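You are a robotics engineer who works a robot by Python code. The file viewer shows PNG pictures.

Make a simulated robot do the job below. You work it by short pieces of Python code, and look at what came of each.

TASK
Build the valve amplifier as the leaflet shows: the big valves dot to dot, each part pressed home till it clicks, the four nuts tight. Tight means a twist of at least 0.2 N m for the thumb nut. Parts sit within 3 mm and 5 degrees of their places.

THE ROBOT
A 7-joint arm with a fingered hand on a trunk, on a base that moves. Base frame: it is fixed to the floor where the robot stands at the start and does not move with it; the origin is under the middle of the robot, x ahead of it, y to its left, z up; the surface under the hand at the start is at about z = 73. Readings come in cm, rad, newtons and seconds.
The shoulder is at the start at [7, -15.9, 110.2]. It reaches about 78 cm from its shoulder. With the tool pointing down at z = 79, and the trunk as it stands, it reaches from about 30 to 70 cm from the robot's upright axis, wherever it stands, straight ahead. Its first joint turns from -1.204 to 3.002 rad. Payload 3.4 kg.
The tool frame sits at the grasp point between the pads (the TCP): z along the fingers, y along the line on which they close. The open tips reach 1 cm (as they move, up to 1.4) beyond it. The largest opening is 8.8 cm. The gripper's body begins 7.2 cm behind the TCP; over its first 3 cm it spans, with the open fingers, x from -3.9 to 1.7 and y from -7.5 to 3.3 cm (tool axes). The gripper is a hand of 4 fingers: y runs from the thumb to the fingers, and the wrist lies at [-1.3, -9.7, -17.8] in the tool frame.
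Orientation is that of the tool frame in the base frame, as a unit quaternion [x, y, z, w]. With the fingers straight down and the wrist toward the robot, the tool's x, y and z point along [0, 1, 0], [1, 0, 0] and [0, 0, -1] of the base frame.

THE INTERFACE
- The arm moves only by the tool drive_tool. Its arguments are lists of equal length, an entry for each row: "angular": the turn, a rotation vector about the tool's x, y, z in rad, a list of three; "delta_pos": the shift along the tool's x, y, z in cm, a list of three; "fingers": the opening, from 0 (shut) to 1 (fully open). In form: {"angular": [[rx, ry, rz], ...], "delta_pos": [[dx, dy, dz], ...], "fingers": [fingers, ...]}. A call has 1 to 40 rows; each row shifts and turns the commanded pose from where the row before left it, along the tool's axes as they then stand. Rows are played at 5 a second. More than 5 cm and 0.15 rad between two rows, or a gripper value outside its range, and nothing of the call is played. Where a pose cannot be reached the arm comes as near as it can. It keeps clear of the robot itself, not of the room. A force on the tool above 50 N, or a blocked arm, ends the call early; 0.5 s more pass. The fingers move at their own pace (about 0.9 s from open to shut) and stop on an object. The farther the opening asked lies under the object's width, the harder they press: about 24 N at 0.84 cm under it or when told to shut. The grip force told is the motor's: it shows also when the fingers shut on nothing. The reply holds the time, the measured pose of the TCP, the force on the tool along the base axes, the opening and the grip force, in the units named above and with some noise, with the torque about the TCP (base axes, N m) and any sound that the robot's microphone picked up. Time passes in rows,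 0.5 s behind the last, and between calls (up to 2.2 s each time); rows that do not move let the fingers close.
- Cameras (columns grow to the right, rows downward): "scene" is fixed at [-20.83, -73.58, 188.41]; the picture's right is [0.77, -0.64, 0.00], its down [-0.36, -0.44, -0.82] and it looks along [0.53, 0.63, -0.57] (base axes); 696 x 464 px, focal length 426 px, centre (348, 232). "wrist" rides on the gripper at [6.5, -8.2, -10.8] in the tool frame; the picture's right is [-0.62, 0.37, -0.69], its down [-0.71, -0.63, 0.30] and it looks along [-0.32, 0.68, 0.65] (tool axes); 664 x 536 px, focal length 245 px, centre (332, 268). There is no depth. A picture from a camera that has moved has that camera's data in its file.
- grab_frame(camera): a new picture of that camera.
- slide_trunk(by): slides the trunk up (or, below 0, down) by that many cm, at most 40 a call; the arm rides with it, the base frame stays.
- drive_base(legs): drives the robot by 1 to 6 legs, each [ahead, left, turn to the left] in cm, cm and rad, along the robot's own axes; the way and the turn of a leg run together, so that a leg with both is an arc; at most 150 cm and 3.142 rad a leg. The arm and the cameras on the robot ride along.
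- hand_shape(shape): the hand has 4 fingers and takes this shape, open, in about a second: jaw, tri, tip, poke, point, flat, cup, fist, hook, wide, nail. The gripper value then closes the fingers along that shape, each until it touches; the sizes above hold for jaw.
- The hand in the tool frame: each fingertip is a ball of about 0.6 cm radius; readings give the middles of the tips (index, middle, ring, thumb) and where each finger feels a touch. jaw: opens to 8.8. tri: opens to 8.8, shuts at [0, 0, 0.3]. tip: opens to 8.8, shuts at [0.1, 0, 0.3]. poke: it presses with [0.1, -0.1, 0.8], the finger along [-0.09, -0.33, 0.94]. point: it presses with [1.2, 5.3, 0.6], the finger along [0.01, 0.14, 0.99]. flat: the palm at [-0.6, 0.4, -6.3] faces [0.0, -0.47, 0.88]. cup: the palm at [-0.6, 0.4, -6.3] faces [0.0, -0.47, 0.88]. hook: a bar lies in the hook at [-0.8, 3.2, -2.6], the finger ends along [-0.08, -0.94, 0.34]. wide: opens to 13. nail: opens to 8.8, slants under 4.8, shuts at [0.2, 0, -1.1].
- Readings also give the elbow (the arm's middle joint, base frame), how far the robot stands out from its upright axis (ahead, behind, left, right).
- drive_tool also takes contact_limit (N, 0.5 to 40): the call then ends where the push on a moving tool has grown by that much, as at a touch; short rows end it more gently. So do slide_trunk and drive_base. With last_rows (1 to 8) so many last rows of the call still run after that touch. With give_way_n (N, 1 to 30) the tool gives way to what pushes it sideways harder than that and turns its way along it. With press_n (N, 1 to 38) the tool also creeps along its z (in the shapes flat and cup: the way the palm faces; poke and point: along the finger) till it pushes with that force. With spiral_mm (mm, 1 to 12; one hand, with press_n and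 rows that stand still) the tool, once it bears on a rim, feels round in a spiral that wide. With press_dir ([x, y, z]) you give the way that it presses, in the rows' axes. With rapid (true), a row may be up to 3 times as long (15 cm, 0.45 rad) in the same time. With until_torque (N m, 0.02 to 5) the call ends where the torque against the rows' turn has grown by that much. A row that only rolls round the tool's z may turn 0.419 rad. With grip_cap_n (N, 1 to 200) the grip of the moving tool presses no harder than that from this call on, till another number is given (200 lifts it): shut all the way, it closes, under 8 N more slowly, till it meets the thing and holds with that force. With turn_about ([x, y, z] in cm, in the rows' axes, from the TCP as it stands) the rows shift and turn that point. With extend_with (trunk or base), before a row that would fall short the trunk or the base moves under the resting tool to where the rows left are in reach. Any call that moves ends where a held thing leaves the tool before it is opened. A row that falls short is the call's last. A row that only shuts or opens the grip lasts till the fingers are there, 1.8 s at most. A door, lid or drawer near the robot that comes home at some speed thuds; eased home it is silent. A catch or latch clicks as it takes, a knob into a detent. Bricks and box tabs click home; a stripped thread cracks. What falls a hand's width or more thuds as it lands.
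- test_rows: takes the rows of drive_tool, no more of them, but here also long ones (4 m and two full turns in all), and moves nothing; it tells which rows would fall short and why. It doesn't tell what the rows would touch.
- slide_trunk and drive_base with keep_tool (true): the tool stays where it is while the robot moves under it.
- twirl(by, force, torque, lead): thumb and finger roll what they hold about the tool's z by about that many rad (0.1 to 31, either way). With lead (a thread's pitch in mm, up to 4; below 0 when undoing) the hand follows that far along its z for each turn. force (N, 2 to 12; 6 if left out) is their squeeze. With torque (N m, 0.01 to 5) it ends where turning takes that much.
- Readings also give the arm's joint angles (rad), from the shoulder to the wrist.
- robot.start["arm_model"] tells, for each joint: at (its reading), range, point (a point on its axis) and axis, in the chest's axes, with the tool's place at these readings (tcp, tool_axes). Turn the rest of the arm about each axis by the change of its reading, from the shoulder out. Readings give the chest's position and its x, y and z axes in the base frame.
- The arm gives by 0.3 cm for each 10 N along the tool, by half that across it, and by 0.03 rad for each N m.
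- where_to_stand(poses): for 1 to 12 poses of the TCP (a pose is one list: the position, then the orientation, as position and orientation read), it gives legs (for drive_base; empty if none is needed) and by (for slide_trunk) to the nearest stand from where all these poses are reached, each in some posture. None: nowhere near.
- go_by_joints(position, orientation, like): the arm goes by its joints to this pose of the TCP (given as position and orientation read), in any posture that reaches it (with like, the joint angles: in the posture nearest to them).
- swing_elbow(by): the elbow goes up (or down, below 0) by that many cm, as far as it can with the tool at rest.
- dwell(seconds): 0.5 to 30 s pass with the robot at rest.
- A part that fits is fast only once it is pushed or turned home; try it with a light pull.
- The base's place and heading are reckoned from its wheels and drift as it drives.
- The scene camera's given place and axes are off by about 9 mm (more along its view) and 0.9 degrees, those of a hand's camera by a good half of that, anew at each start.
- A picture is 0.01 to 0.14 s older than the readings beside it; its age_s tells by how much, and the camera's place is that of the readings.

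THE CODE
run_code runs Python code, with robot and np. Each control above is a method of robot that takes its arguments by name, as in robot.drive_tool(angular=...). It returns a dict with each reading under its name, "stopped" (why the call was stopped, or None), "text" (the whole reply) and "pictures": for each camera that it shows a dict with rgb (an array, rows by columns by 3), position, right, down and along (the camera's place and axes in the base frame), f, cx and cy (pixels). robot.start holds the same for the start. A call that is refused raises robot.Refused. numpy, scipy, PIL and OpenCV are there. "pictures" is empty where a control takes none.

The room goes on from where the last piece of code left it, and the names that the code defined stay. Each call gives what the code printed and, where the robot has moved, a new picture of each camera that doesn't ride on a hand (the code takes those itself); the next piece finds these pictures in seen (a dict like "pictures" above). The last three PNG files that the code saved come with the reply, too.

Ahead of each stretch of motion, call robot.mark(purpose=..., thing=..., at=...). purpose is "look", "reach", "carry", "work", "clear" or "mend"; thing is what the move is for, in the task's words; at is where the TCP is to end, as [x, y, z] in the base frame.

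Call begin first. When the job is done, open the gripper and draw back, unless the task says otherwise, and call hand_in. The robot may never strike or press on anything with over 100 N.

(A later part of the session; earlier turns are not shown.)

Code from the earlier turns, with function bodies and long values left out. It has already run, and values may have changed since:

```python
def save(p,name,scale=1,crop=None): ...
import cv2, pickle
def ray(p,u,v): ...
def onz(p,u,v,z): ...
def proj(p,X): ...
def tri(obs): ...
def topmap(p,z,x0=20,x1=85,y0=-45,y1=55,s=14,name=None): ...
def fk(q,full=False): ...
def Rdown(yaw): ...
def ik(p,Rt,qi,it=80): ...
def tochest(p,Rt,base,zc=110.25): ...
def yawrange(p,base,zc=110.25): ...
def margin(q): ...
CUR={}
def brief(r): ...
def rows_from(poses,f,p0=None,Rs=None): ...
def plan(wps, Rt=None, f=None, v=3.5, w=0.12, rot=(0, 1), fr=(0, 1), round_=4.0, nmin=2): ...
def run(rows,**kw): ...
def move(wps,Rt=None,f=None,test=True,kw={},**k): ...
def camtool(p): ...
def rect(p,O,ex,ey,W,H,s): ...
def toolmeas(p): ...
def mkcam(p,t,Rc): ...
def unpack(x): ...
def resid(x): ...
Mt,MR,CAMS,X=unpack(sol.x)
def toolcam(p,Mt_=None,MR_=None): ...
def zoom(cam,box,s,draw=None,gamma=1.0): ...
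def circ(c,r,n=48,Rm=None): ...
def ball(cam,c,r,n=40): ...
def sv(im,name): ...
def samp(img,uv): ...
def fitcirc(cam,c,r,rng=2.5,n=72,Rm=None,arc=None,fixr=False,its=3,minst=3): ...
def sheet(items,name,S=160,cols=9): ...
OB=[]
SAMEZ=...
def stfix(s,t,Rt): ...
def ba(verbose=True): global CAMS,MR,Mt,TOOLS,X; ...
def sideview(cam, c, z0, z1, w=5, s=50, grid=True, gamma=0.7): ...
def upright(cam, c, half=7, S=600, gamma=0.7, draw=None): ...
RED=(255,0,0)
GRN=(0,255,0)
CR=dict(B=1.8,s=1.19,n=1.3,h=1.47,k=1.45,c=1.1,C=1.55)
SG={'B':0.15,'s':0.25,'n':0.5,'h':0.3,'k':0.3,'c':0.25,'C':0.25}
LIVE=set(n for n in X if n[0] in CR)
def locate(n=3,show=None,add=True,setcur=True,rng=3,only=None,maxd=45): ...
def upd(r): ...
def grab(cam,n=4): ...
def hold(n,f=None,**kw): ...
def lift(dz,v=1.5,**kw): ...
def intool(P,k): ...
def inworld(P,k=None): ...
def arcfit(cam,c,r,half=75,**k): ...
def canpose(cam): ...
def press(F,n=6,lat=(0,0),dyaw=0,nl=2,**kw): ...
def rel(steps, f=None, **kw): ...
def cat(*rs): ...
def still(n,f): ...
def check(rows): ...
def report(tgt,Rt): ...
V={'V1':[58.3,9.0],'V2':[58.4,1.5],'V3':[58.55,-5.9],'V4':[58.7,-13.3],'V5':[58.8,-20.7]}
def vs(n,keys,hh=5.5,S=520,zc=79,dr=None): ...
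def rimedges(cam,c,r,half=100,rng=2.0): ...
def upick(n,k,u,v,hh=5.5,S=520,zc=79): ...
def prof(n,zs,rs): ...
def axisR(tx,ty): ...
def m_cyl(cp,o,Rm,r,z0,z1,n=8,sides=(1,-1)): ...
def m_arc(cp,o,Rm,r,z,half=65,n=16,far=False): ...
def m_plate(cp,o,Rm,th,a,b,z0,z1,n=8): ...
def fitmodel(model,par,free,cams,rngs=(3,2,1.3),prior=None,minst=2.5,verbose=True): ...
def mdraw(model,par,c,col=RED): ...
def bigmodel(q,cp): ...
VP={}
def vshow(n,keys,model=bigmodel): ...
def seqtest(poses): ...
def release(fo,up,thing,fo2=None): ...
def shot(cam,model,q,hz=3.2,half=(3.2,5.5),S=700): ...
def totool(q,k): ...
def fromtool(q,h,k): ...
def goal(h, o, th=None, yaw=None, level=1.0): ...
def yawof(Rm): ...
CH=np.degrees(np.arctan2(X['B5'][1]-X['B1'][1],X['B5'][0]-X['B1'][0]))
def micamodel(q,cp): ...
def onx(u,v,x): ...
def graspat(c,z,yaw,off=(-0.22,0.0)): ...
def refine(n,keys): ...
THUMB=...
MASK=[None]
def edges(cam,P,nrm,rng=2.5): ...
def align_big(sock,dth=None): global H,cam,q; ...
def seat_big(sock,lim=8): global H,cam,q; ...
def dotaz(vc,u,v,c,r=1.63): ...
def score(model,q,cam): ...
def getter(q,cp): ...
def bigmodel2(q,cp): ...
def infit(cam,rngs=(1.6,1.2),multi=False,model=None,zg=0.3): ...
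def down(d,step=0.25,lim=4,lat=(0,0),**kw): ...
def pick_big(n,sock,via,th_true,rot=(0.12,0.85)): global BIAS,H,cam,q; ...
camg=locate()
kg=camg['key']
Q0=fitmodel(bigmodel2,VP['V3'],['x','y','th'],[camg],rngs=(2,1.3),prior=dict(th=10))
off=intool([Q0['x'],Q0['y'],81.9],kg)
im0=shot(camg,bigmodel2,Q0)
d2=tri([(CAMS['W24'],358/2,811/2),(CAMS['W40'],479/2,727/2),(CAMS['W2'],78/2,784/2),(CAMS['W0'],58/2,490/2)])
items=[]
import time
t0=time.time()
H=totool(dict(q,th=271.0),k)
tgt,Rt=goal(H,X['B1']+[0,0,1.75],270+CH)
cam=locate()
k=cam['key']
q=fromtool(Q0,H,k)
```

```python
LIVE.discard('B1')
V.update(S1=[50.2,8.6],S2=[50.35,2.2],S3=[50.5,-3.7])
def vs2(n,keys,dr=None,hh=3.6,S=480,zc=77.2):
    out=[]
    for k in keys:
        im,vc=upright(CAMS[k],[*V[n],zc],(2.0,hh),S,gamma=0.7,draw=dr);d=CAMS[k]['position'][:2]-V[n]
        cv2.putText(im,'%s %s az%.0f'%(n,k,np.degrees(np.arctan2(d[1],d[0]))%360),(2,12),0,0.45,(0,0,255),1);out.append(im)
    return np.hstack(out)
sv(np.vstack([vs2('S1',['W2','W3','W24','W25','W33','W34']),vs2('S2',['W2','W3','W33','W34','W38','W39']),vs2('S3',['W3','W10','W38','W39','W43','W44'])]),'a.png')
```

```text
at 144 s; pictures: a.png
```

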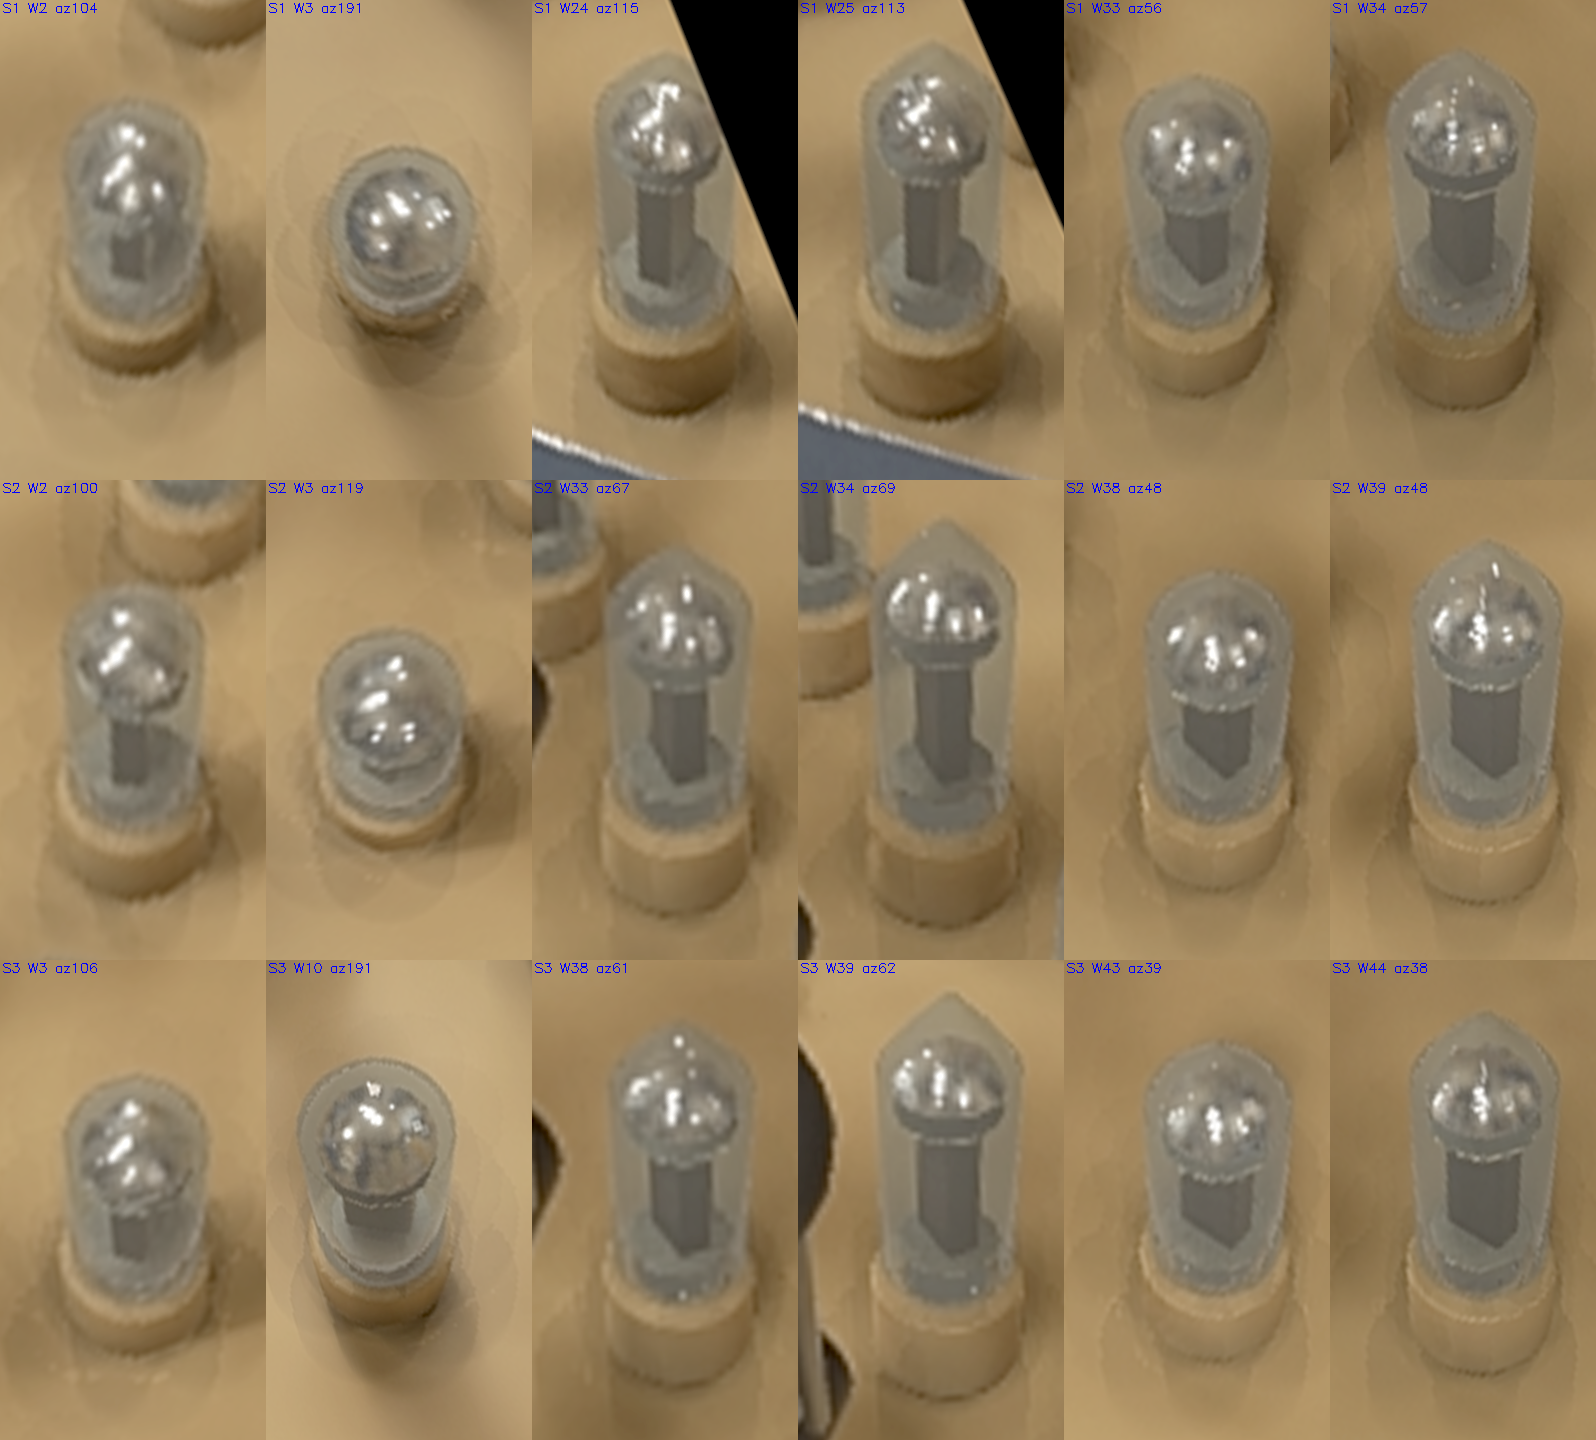

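```python
def smallmodel(q,cp):
    o=np.array([q['x'],q['y'],q['z']]);Rm=axisR(q['tx'],q['ty'])
    return m_cyl(cp,o,Rm,q['rb'],0.5,3.9,n=14)+m_arc(cp,o,Rm,q['rb']-0.03,0,half=60,n=14)+m_plate(cp,o,Rm,np.radians(q['th']),q['a'],q['b'],1.3,1.9,n=5)+m_arc(cp,o,Rm,q['rm'],q['zm'],half=80,n=14)
SK={'S1':['W24','W25','W33','W34','W3'],'S2':['W33','W34','W38','W39','W3'],'S3':['W3','W10','W38','W39','W43','W44']}
for n in ('S3','S2','S1'):
    q=dict(x=V[n][0],y=V[n][1],z=75.5,tx=0,ty=0,rb=1.0,th=181,a=0.48,b=0.25,rm=0.8,zm=3.5)
    if n!='S3': q.update({k:VP['S3'][k] for k in ('z','rb','a','b','rm','zm')})
    VP[n]=fitmodel(smallmodel,q,['x','y','z','rb','th','a','b','rm','zm'] if n=='S3' else ['x','y','th'],[CAMS[k] for k in SK[n]],rngs=(2.5,2,1.3),prior=dict(th=10))
    V[n]=[VP[n]['x'],VP[n]['y']]
def sshow(n,keys,extra=None):
    return np.hstack([upright(CAMS[k],[*V[n],77.4],(2.0,3.8),520,gamma=0.7,draw=mdraw(smallmodel,VP[n],CAMS[k])+[(circ([*V[n],79.9],1.0,30),GRN),(np.r_[V[n],81.0],GRN)])[0] for k in keys])
sv(np.vstack([sshow('S3',SK['S3'][1:]),sshow('S1',SK['S1'])]),'a.png')
```

```text
{'x': '50.453±0.005', 'y': '-3.679±0.004', 'z': '75.366±0.020', 'rb': '0.994±0.004', 'th': '189.191±0.930', 'a': '0.741±0.007', 'b': '0.264±0.011', 'rm': '0.800±0.011', 'zm': '3.562±0.028'} inl 0.43
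{'x': '50.432±0.005', 'y': '2.325±0.007', 'th': '195.488±1.188'} inl 0.33
{'x': '50.182±0.004', 'y': '8.568±0.005', 'th': '347.996±0.810'} inl 0.51
at 144 s; pictures: a.png
```

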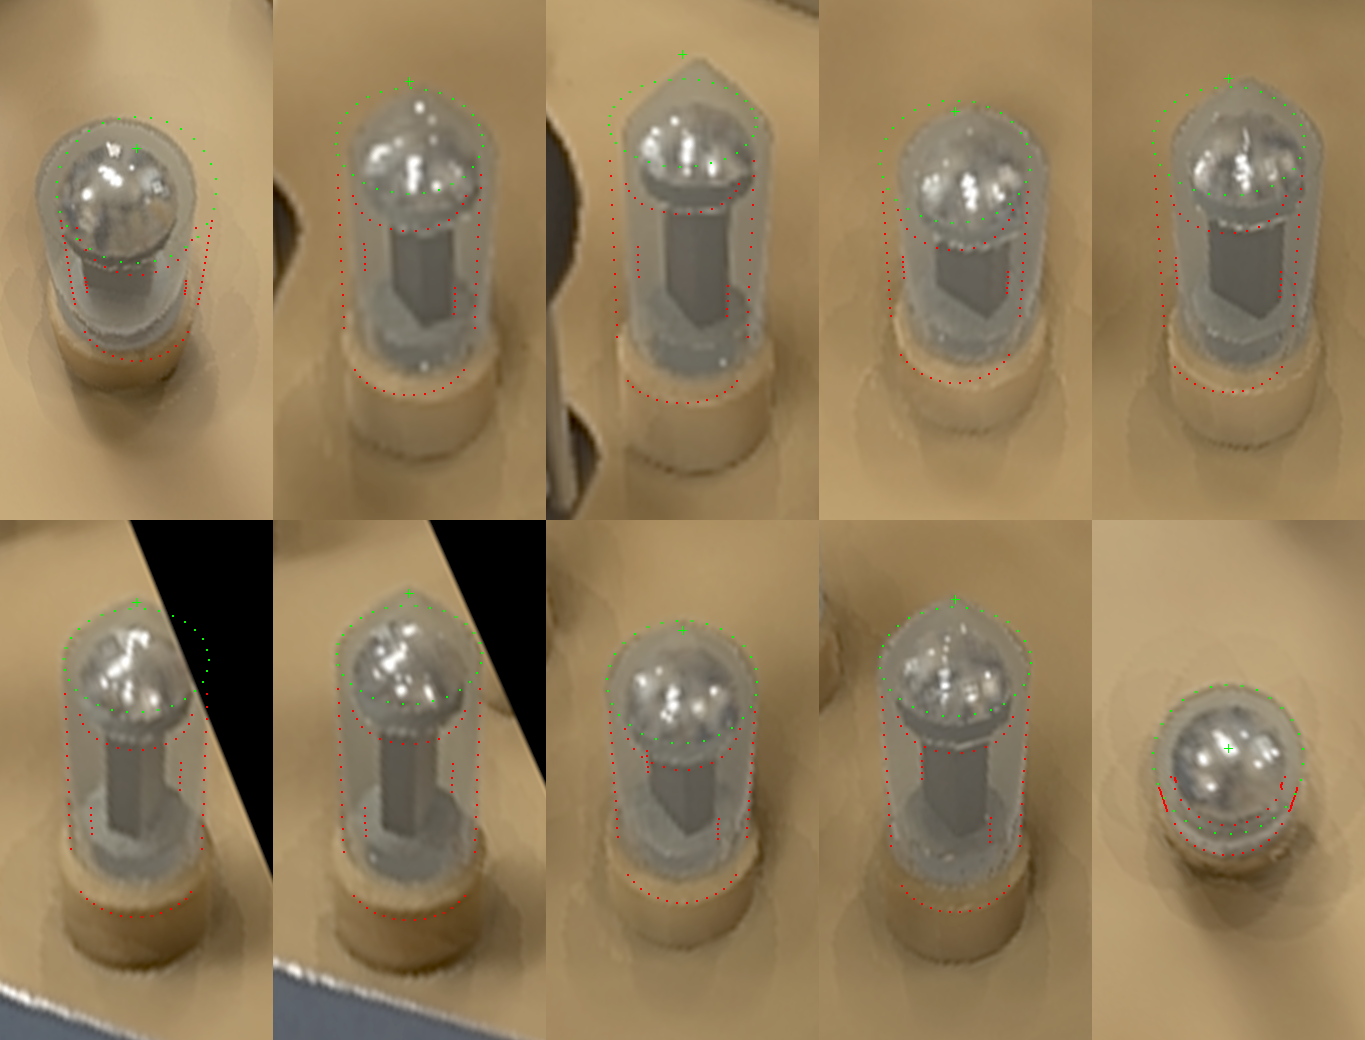

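```python
def smallmodel(q,cp):
    o=np.array([q['x'],q['y'],q['z']]);Rm=axisR(q['tx'],q['ty'])
    return m_cyl(cp,o,Rm,q['rb'],0.6,3.7,n=14)+m_arc(cp,o,Rm,q['r0'],0,half=60,n=14)+m_plate(cp,o,Rm,np.radians(q['th']),q['a'],q['b'],1.2,1.8,n=5)+m_arc(cp,o,Rm,q['rm'],q['zm'],half=80,n=14)
V.update(S1=[50.18,8.57],S2=[50.3,2.56],S3=[50.42,-3.42])
for n in ('S3','S2','S1'):
    q=dict(x=V[n][0],y=V[n][1],z=75.7,tx=0,ty=0,rb=1.0,r0=0.85,th=181,a=0.48,b=0.25,rm=0.78,zm=3.3)
    if n!='S3': q.update({k:VP['S3'][k] for k in ('z','rb','r0','a','b','rm','zm')})
    cs=[CAMS[k] for k in SK[n]]
    q=fitmodel(smallmodel,q,['x','y'],cs,rngs=(2,1.5),verbose=False)
    VP[n]=fitmodel(smallmodel,q,['x','y','z','rb','r0','a','b','rm','zm'] if n=='S3' else ['x','y','th'],cs,rngs=(1.5,1.3),prior=dict(th=5,a=.05,b=.05))
    V[n]=[VP[n]['x'],VP[n]['y']]
sv(np.vstack([sshow('S3',SK['S3'][1:]),sshow('S2',SK['S2'])]),'a.png')
```

```text
{'x': '50.380±0.003', 'y': '-3.425±0.002', 'z': '76.104±0.023', 'rb': '1.006±0.002', 'r0': '0.985±0.010', 'a': '0.490±0.006', 'b': '0.247±0.008', 'rm': '0.750±0.006', 'zm': '2.937±0.026'} inl 0.82
{'x': '50.291±0.003', 'y': '2.590±0.004', 'th': '180.980±1.207'} inl 0.75
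{'x': '50.197±0.003', 'y': '8.570±0.003', 'th': '180.933±0.705'} inl 0.75
at 144 s; pictures: a.png
```

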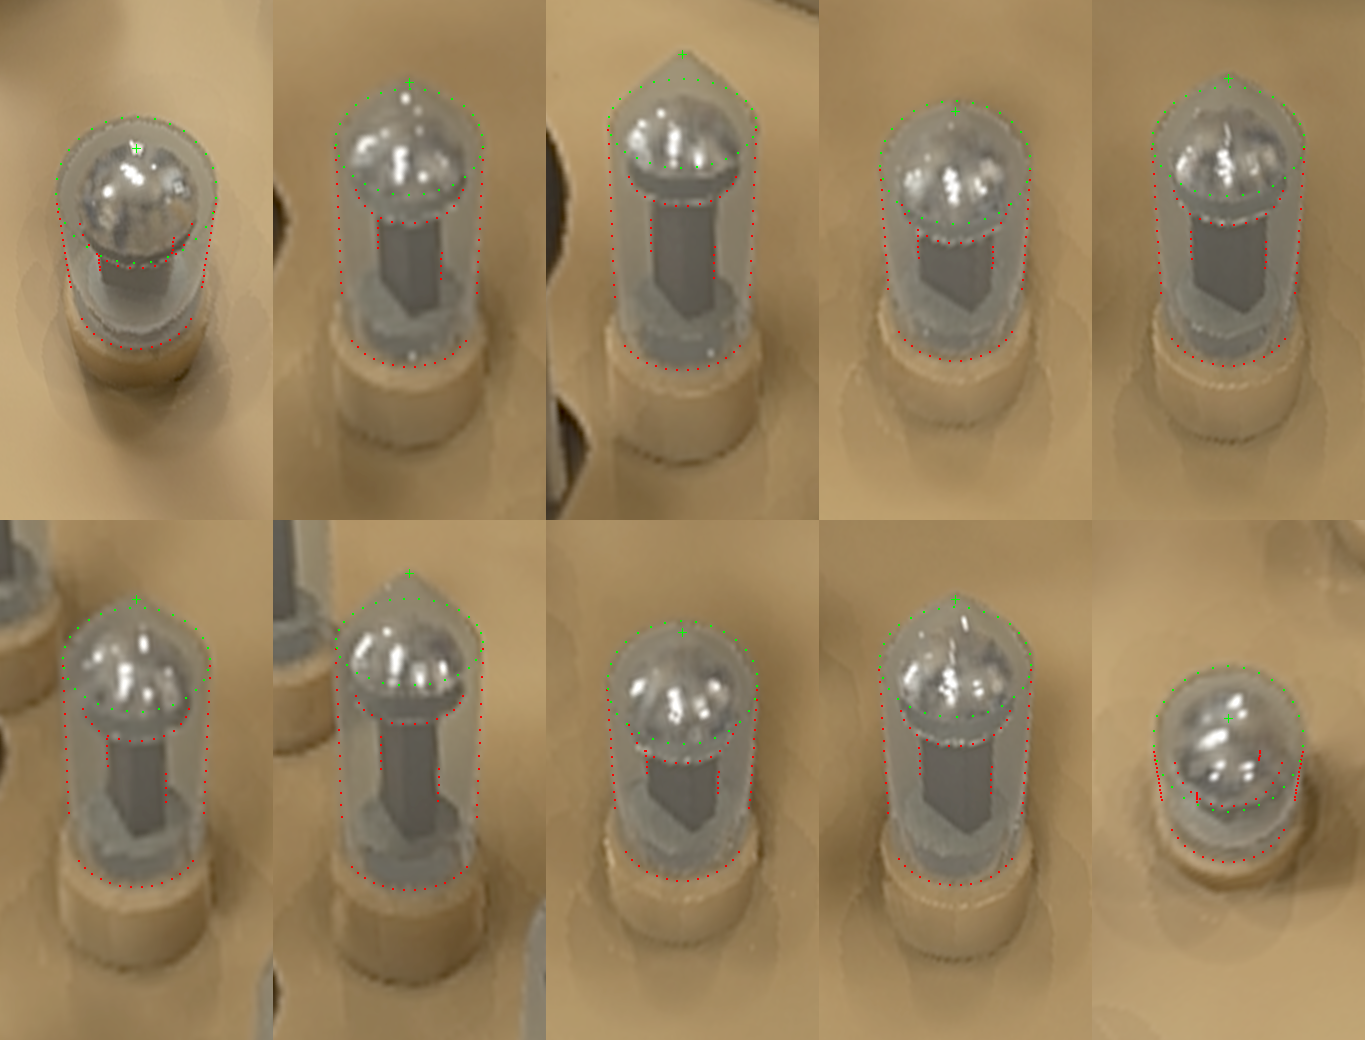

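```python
print('chassis front',onz(CAMS['W33'],330/2,500/2,80.5),onz(CAMS['W33'],372/2,1020/2,80.5))
release(0.44,7.0,'big valve')
def goto_small(n,via,w=0.145):
    global tgt,Rt,cam,camg,kg,Q0,im0,off
    tgt,Rt=graspat(V[n],79.2,-40,off=(-0.15,-0.02))
    robot.mark(purpose='reach',thing='small valve',at=tgt.tolist())
    move(via+[tgt+[0,0,9],tgt+[0,0,4.5]],Rt,0.43,v=4,w=w,rot=(0.0,0.9))
    cam=locate();save(cam,'w.png',2)
    move([tgt],Rt,0.43,v=2.5)
    camg=locate();kg=camg['key']
    Q0=fitmodel(smallmodel,VP[n],['x','y','th'],[camg],rngs=(2,1.3),prior=dict(th=5));off=intool([Q0['x'],Q0['y'],78.9],kg);print('offset',off);im0=sshot(camg,Q0);sv(im0,'a.png')
def sshot(cam,q): return shot(cam,smallmodel,q,hz=1.8,half=(2.4,4.0),S=700)
goto_small('S1',[(43,18,96.5),(49.5,10.5,94)])
```

```text
chassis front [64.0935879  14.86837127 80.5       ] [49.67772916 14.69180228 80.5       ]
stopped: None | clock=147.0 position=[38.92, 25.73, 95.28] contact_force=[-0.3, 0.6, -0.9] wrist_torque=[0.02, -0.02, 0.01] width=3.89 grasp_force=0.0 joint angles=[2.323, 0.799, 0.922, 2.395, 1.468, 0.6, -2.48] yaw=76.4 zaxis [ 0.003  0.01  -1.   ]
   > joints allow a turn about the tool's z of: [6.283, -0.175]
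TEST: would fall short: row 6 (row 6: joint 4 at its end (1 is at the shoulder); short by 1.8 cm and 0.14 rad; another posture of the arm reaches the last pose; with extend_with the robot looks for a place from which the rows are in reach)
fingertips at the last pose, as now bent (base frame): [[52.5, 7.6, 83.4], [51.7, 6.5, 83.3], [48.3, 7.5, 88.3], [48.1, 10.4, 83.4]]
Traceback (most recent call last):
  File "code70", line 14, in <module>
    goto_small('S1',[(43,18,96.5),(49.5,10.5,94)])
    ~~~~~~~~~~^^^^^^^^^^^^^^^^^^^^^^^^^^^^^^^^^^^^
  File "code70", line 8, in goto_small
    move(via+[tgt+[0,0,9],tgt+[0,0,4.5]],Rt,0.43,v=4,w=w,rot=(0.0,0.9))
    ~~~~^^^^^^^^^^^^^^^^^^^^^^^^^^^^^^^^^^^^^^^^^^^^^^^^^^^^^^^^^^^^^^^
  File "code10", line 8, in move
    raise Exception('test failed')
Exception: test failed
at 147 s; pictures: scene
```

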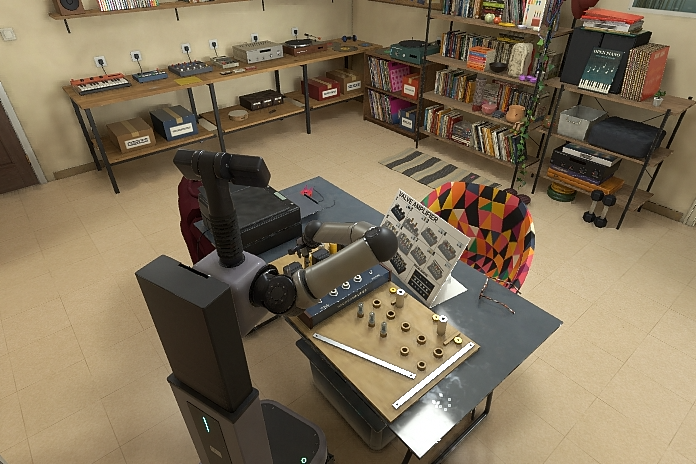

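```python
goto_small('S1',[(48,22,96),(53.5,13.5,93)])
```

```text
stopped: None | clock=151.3 position=[50.19, 8.82, 83.71] contact_force=[-0.2, -0.3, 0.4] wrist_torque=[0.0, 0.0, -0.01] width=3.81 grasp_force=0.0 joint angles=[2.072, 0.756, 0.686, 2.25, 1.121, 1.464, -0.588] yaw=-40.1 zaxis [-0.003 -0.003 -1.   ]
   > joints allow a turn about the tool's z of: [4.363, -5.061]
   rows 19 err [-0.12  0.15  0.01] rot err [-0.004  0.003 -0.002]
W48 tool [50.21  8.74 83.78] corr [0.026 0.024 0.004 0.    0.    0.   ] marks [('h1', [-0.2, -0.1]), ('h2', [0.0, 0.0]), ('n1', [-0.2, 0.1]), ('n2', [0.2, 0.1]), ('s1', [-0.0, 0.0]), ('s2', [0.1, -0.1]), ('s3', [0.0, -0.0])]
stopped: None | clock=152.2 position=[50.39, 8.66, 79.15] contact_force=[0.2, 0.3, -0.4] wrist_torque=[-0.02, 0.02, 0.02] width=3.81 grasp_force=0.0 joint angles=[1.937, 0.717, 0.661, 2.185, 1.012, 1.417, -0.517] yaw=-40.0 zaxis [ 0.003  0.004 -1.   ]
   > joints allow a turn about the tool's z of: [4.189, -4.887]
   rows 2 err [ 0.08 -0.01 -0.05] rot err [ 0.004 -0.003 -0.001]
W49 tool [50.43  8.66 79.28] corr [ 0.009  0.015  0.025 -0.     0.    -0.   ] marks [('h1', [0.0, -0.0]), ('n1', [-0.2, 0.3]), ('n2', [0.3, 0.0]), ('s2', [-0.0, -0.1]), ('s3', [0.0, -0.1])]
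{'x': '50.198±0.004', 'y': '8.603±0.010', 'th': '179.820±0.883'} inl 0.92
offset [-0.19258124 -0.13898584  0.3823014 ]
at 152 s; pictures: scene, w.png, a.png
```

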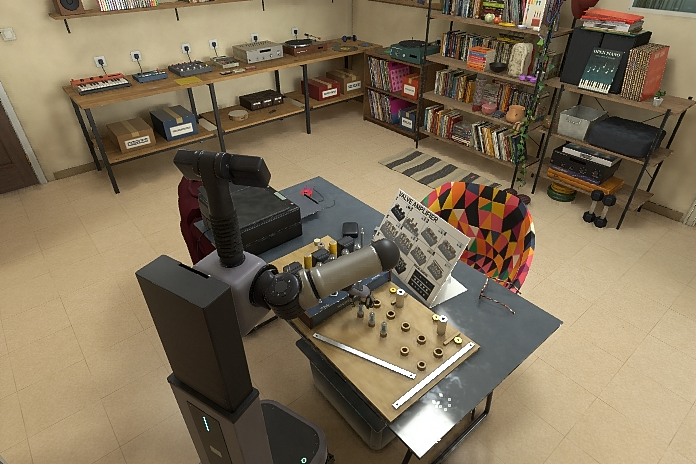

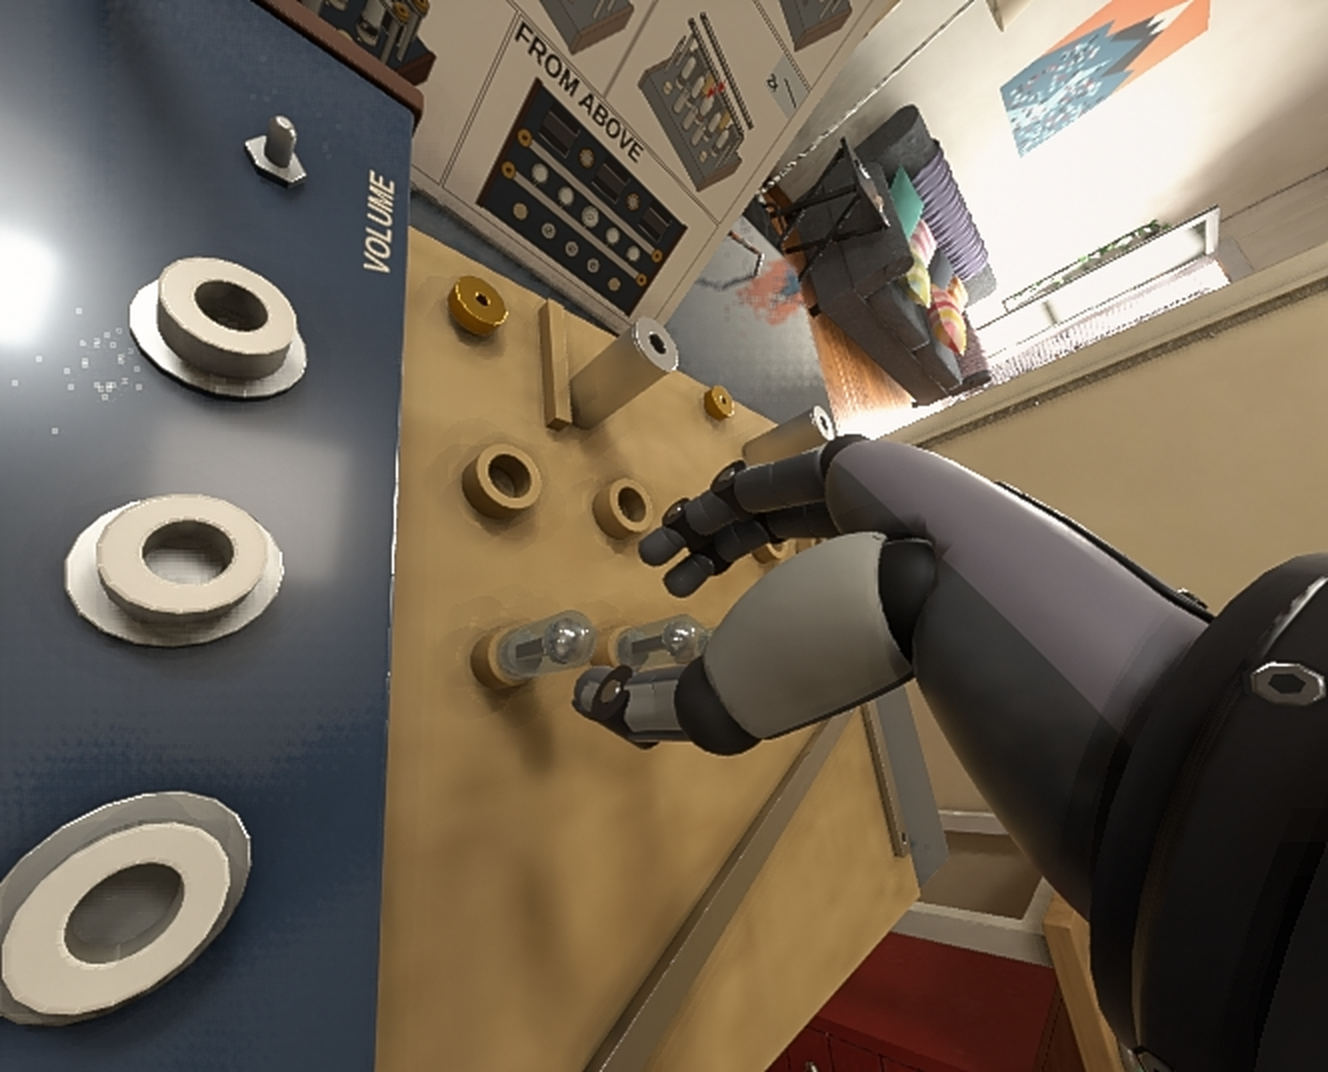

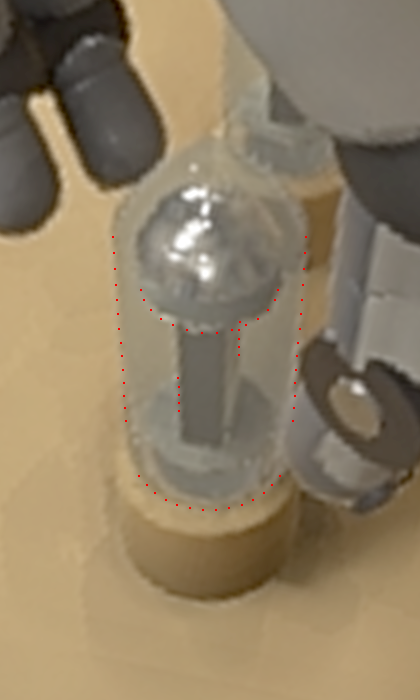

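```python
def pick_small(sock,via,w=0.145):
    global H,cam,q,BIAS
    BIAS=0;H=totool(dict(Q0,th=181),kg)
    r=hold(2,0.0,grip_cap_n=16)
    tgt,Rt=goal(H,X[sock]+[0,0,2.9],270+CH);print(tgt,yawof(Rt))
    robot.mark(purpose='carry',thing='small valve',at=(tgt-[0,0,2.5]).tolist())
    p=CUR['p'].copy()
    a=plan([p+[0,0,10]]+via+[tgt+[0,-0.5,3.5],tgt],Rt,v=3.5,w=w,rot=(0.15,0.9));check(a);run(a);report(tgt,Rt)
    cam=locate();save(cam,'w.png',2)
    q=fromtool(Q0,H,cam['key']);sv(np.hstack([im0,sshot(cam,q)]),'a.png')
pick_small('s3',[])
```

```text
stopped: None | clock=154.1 position=[50.4, 8.65, 79.17] contact_force=[-0.1, 0.3, -0.1] wrist_torque=[0.0, 0.01, 0.01] width=0.98 grasp_force=10.8 joint angles=[1.939, 0.719, 0.661, 2.185, 1.011, 1.417, -0.517] yaw=-40.0 zaxis [ 0.005  0.004 -1.   ]
   > mean force: [0.18, -0.13, 0.21]
   > touch: [[0.54, 0.68, 0.42], [-0.65, 0.9, 0.45], -, [-0.1, -1.05, 0.3]]
   > joints allow a turn about the tool's z of: [4.189, -4.887]
[57.19795207 19.02010267 88.04394827] 50.15571772931091
stopped: None | clock=158.1 position=[57.15, 19.03, 88.12] contact_force=[-0.8, -0.8, -0.1] wrist_torque=[0.01, -0.01, 0.0] width=0.96 grasp_force=10.8 joint angles=[2.224, 0.805, 0.6, 1.951, 1.393, 0.433, -2.45] yaw=50.2 zaxis [-0.008 -0.004 -1.   ]
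   > touch: [[0.36, 0.75, 0.37], [-0.63, 0.78, 0.23], -, [0.01, -1.11, 0.31]]
   > joints allow a turn about the tool's z of: [6.283, 0.0]
   err [-0.05  0.01  0.08] rot err [-0.006  0.005  0.001]
W50 tool [57.14 19.04 88.07] corr [ 0.027 -0.023 -0.054  0.     0.     0.001] marks [('d2', [-0.0, -0.0]), ('d3', [0.1, 0.0]), ('d4', [-0.0, 0.1]), ('d5', [-0.1, -0.0]), ('h3', [-0.4, -0.4]), ('n1', [-0.3, -0.1]), ('s1', [0.3, 0.1]), ('s2', [0.1, 0.2]), ('s3', [0.1, 0.1])]
at 158 s; pictures: scene, w.png, a.png
```

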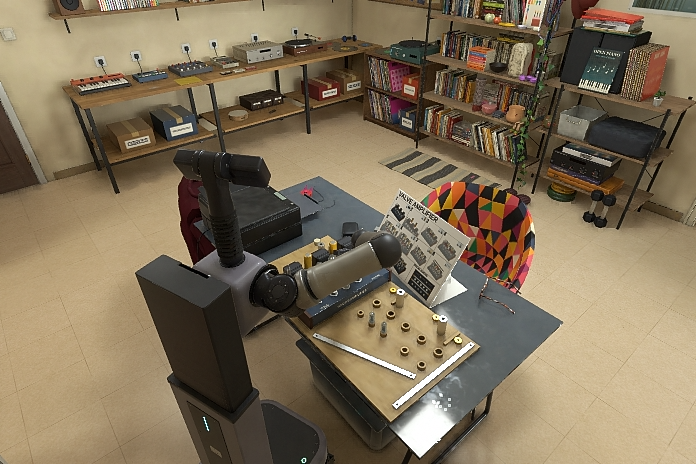

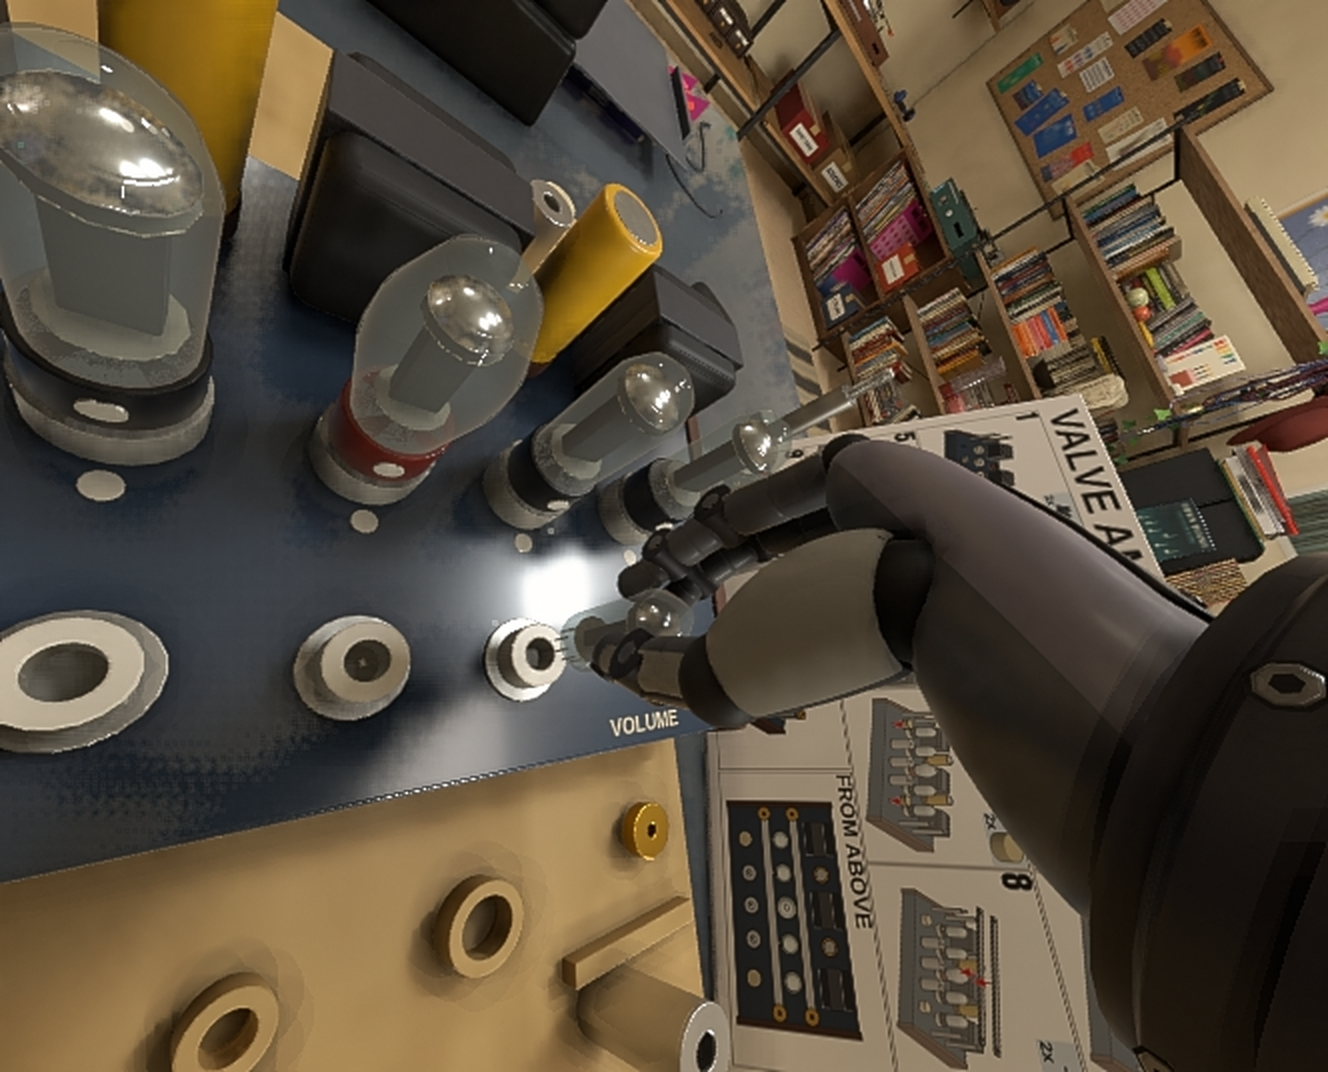

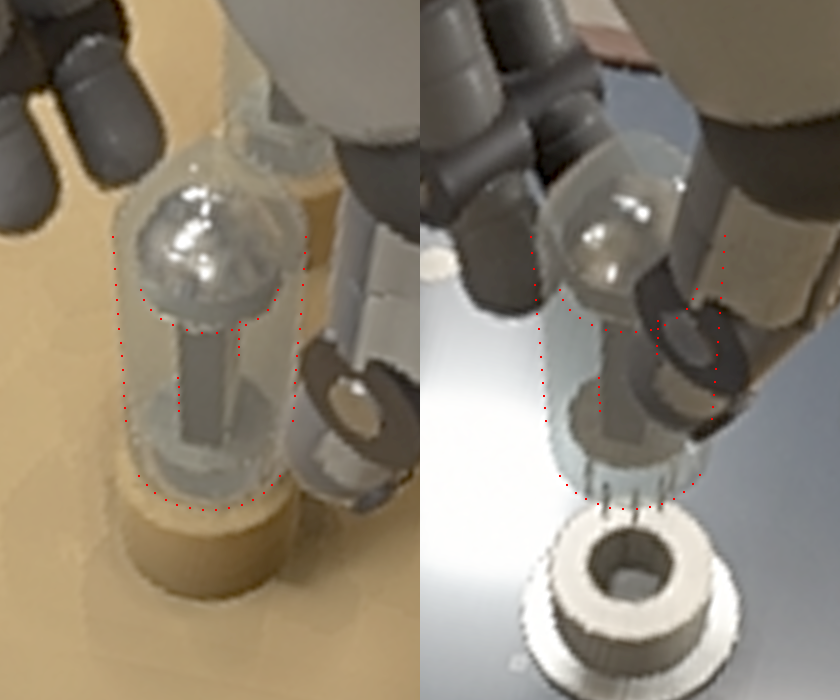

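```python
THUMB_B=THUMB;THUMB_S=np.array([(586,662),(594,638),(620,620),(640,630),(700,632),(722,596),(750,568),(1328,500),(1328,1072),(700,730),(630,695),(592,675)])/2
def sinfit(cam):
    k=cam['key'];MASK[0]=THUMB_S
    try:
        q=fitmodel(smallmodel,fromtool(Q0,H,k),['x','y','tx','ty'],[cam],rngs=(2,1.5,1.2),prior=dict(tx=0.015,ty=0.015,x=.15,y=.15))
    finally: MASK[0]=None
    h=totool(q,k);print('base in tool',np.round(h[0],2),'was',np.round(H[0],2),'axis at grip',np.round(h[0]+h[1][:,2]*(h[0][2]-0.3),2),'z',q['z']);return q
q=sinfit(cam)
def sshot2(cam,q):
    o=np.array([q['x'],q['y'],q['z']]);Rm=axisR(q['tx'],q['ty'])
    return upright(cam,o+[0,0,0.8],(2.4,4.0),800,gamma=0.8,draw=mdraw(smallmodel,q,cam)+[(circ(o-Rm[:,2]*1.1,0.5,24,Rm),GRN)])[0]
sv(sshot2(cam,q),'a.png')
```

```text
{'x': '57.181±0.014', 'y': '18.785±0.010', 'tx': '0.052±0.013', 'ty': '0.004±0.006'} inl 0.59
base in tool [-0.2  -0.14  3.18] was [-0.2  -0.14  3.18] axis at grip [-0.3  -0.06  0.3 ] z 84.89180269070667
at 158 s; pictures: a.png
```

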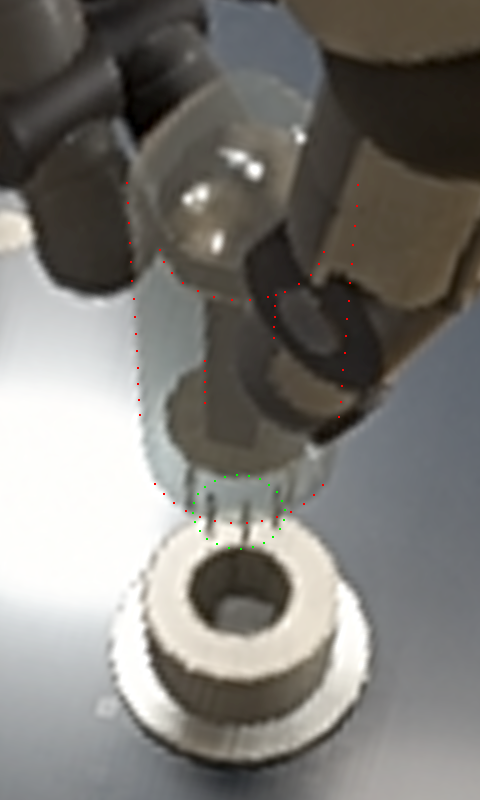

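```python
def smallmodel3(q,cp):
    o=np.array([q['x'],q['y'],q['z']]);Rm=axisR(q['tx'],q['ty'])
    return m_cyl(cp,o,Rm,q['rb'],0.1,3.3,n=16)+m_arc(cp,o,Rm,q['r0'],0,half=75,n=16)+m_plate(cp,o,Rm,np.radians(q['th']),q['a'],q['b'],1.2,2.2,n=6)
def sinfit(cam):
    k=cam['key'];MASK[0]=THUMB_S
    try: q=fitmodel(smallmodel3,fromtool(Q0,H,k),['x','y','tx','ty'],[cam],rngs=(2,1.5,1.2),prior=dict(tx=0.012,ty=0.012,x=.12,y=.12))
    finally: MASK[0]=None
    h=totool(q,k);print('base in tool',np.round(h[0],2),'was',np.round(H[0],2),'axis at grip',np.round(h[0]+h[1][:,2]*(h[0][2]-0.3),2),'z',q['z']);return q
q=sinfit(cam)
def align_small(sock):
    global H,cam,q
    H=totool(q,cam['key']);tgt,Rt=goal(H,X[sock]+[0,0,1.65],yaw=yawof(CUR['R'])-0.5);move([tgt],Rt,v=1.0,nmin=3)
    cam=locate();q=sinfit(cam);print('socket',X[sock]);sv(sshot2(cam,q),'a.png')
align_small('s3')
```

```text
{'x': '57.209±0.013', 'y': '18.786±0.009', 'tx': '0.009±0.016', 'ty': '-0.005±0.007'} inl 0.67
base in tool [-0.23 -0.13  3.18] was [-0.2  -0.14  3.18] axis at grip [-0.25 -0.14  0.3 ] z 84.89180269070667
stopped: None | clock=159.1 position=[57.21, 19.0, 86.67] contact_force=[0.0, 0.5, -1.1] wrist_torque=[-0.04, 0.0, 0.03] width=0.95 grasp_force=11.0 joint angles=[2.187, 0.796, 0.6, 1.95, 1.297, 0.424, -2.365] yaw=49.8 zaxis [-0.004 -0.005 -1.   ]
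   > touch: [[0.43, 0.7, 0.36], [-0.57, 0.86, 0.29], -, [-0.01, -1.11, 0.31]]
   > joints allow a turn about the tool's z of: [6.283, 0.0]
   rows 3 err [ 0.05 -0.06 -0.12] rot err [ 0.003  0.007 -0.001]
W51 tool [57.2  19.02 86.74] corr [-0.029 -0.024  0.018 -0.     0.    -0.   ] marks [('d2', [-0.1, -0.1]), ('d3', [0.1, -0.1]), ('d4', [-0.0, 0.2]), ('n1', [0.2, 0.1]), ('s1', [0.1, -0.0]), ('s2', [0.1, 0.1]), ('s3', [-0.1, 0.2])]
{'x': '57.289±0.015', 'y': '18.758±0.008', 'tx': '0.006±0.011', 'ty': '-0.002±0.006'} inl 0.62
base in tool [-0.23 -0.12  3.18] was [-0.23 -0.13  3.18] axis at grip [-0.26 -0.13  0.3 ] z 83.5633990645073
socket [57.25564593 18.79078351 81.96486415]
at 159 s; pictures: scene, a.png
```

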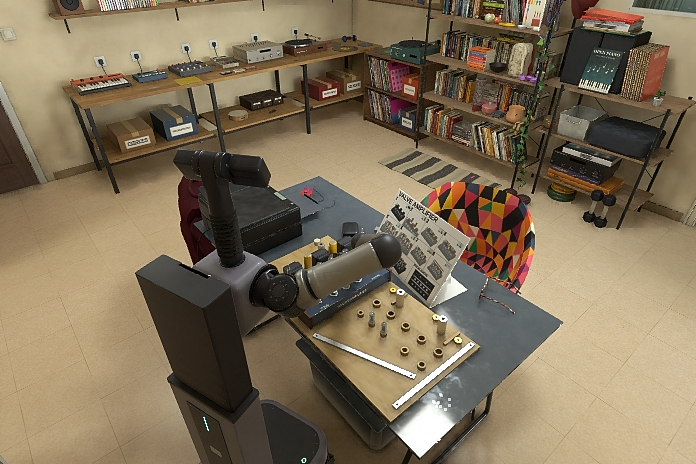

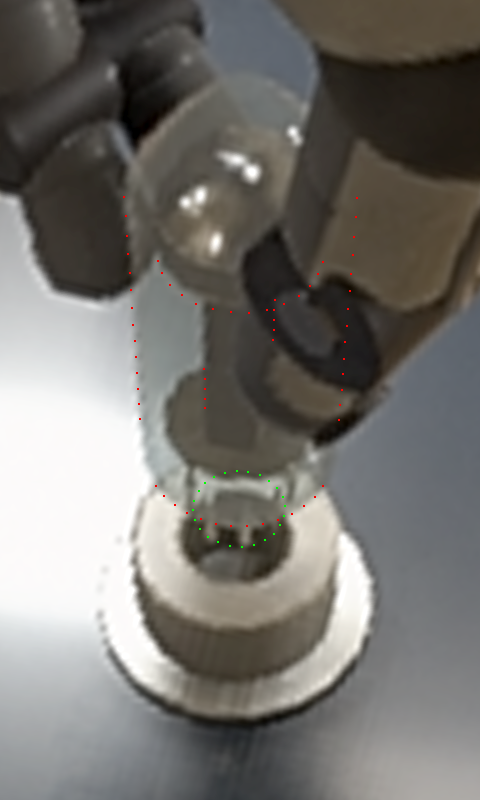

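```python
def seat_small(sock,lim=8):
    global H,cam,q
    k=cam['key'];H=totool(q,k);gap=q['z']-X[sock][2]-0.35
    robot.mark(purpose='work',thing='small valve',at=(CUR['p']-[0,0,gap]).tolist())
    r=down(gap+1.0,lim=lim,lat=X[sock][:2]-[q['x'],q['y']])
    cam=locate(add=False);q=fromtool(Q0,H,cam['key']);print('gap',q['z']-X[sock][2]-0.35)
    sv(sshot2(cam,q),'a.png');return r
r=seat_small('s3')
```

```text
stopped: stopped in row 8: the force on the tool changed by as much as was asked; the commanded pose now lies on the row's line, as far along as the tool got | clock=161.2 position=[57.05, 19.24, 85.68] contact_force=[-0.3, -0.6, 1.6] wrist_torque=[-0.04, -0.01, 0.01] width=0.96 grasp_force=16.1 joint angles=[2.154, 0.787, 0.604, 1.943, 1.232, 0.414, -2.309] yaw=49.8 zaxis [-0.002 -0.006 -1.   ]
   > touch: [[0.42, 0.57, 0.27], [-0.76, 0.92, 0.31], -, [-0.1, -1.0, 0.26]]
   > joints allow a turn about the tool's z of: [5.934, 0.0]
   > stopped in row 8: the force on the tool changed by as much as was asked; the commanded pose now lies on the row's line, as far along as the tool got
W52 tool [57.07 19.19 85.66] corr [ 0.056 -0.082 -0.021 -0.    -0.     0.   ] marks [('d2', [-0.1, 0.0]), ('d3', [0.1, -0.0]), ('d4', [-0.1, 0.1]), ('n1', [0.0, -0.0]), ('s1', [0.2, 0.0]), ('s2', [0.1, 0.0])]
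gap 0.16725453438771754
at 161 s; pictures: scene, a.png
```

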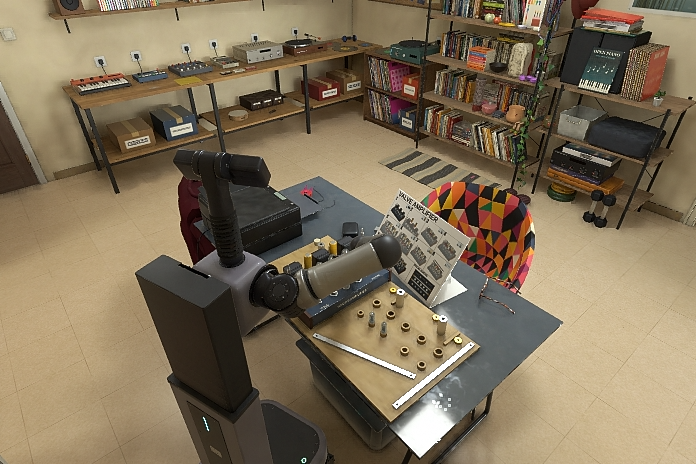

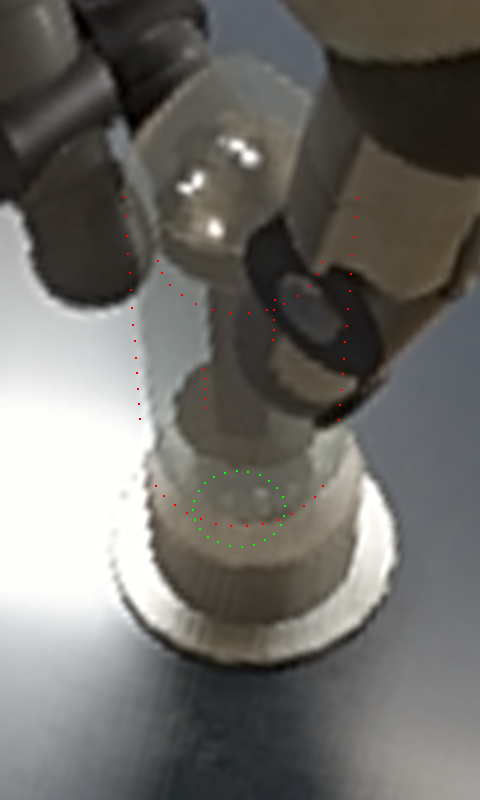

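```python
r=press(15,7,lat=(0.1,-0.12),grip_cap_n=20)
cam=locate(add=False);q=fromtool(Q0,H,cam['key']);print('gap',q['z']-X['s3'][2]-0.35);sv(sshot2(cam,q),'a.png')
```

```text
stopped: None | clock=162.8 position=[56.97, 19.15, 85.16] contact_force=[-2.7, -0.4, 14.0] wrist_torque=[-0.05, -0.01, 0.05] width=1.0 grasp_force=19.5 joint angles=[2.131, 0.789, 0.606, 1.934, 1.194, 0.4, -2.286] yaw=50.0 zaxis [ 0.008 -0.003 -1.   ]
   > mean force: [-1.94, 0.02, 10.09]
   > touch: [[0.39, 0.5, 0.25], [-0.92, 0.82, 0.32], -, [-0.13, -0.89, 0.16]]
   > joints allow a turn about the tool's z of: [5.934, 0.0]
   > heard: snap
W53 tool [57.01 19.18 85.21] corr [ 0.014 -0.009  0.012  0.     0.    -0.   ] marks [('d2', [-0.1, -0.2]), ('d3', [0.0, -0.0]), ('d4', [0.0, 0.2]), ('n1', [-0.5, -0.0]), ('s1', [0.2, -0.0]), ('s2', [0.1, 0.1])]
gap -0.2801586130336261
at 163 s; pictures: scene, a.png
```

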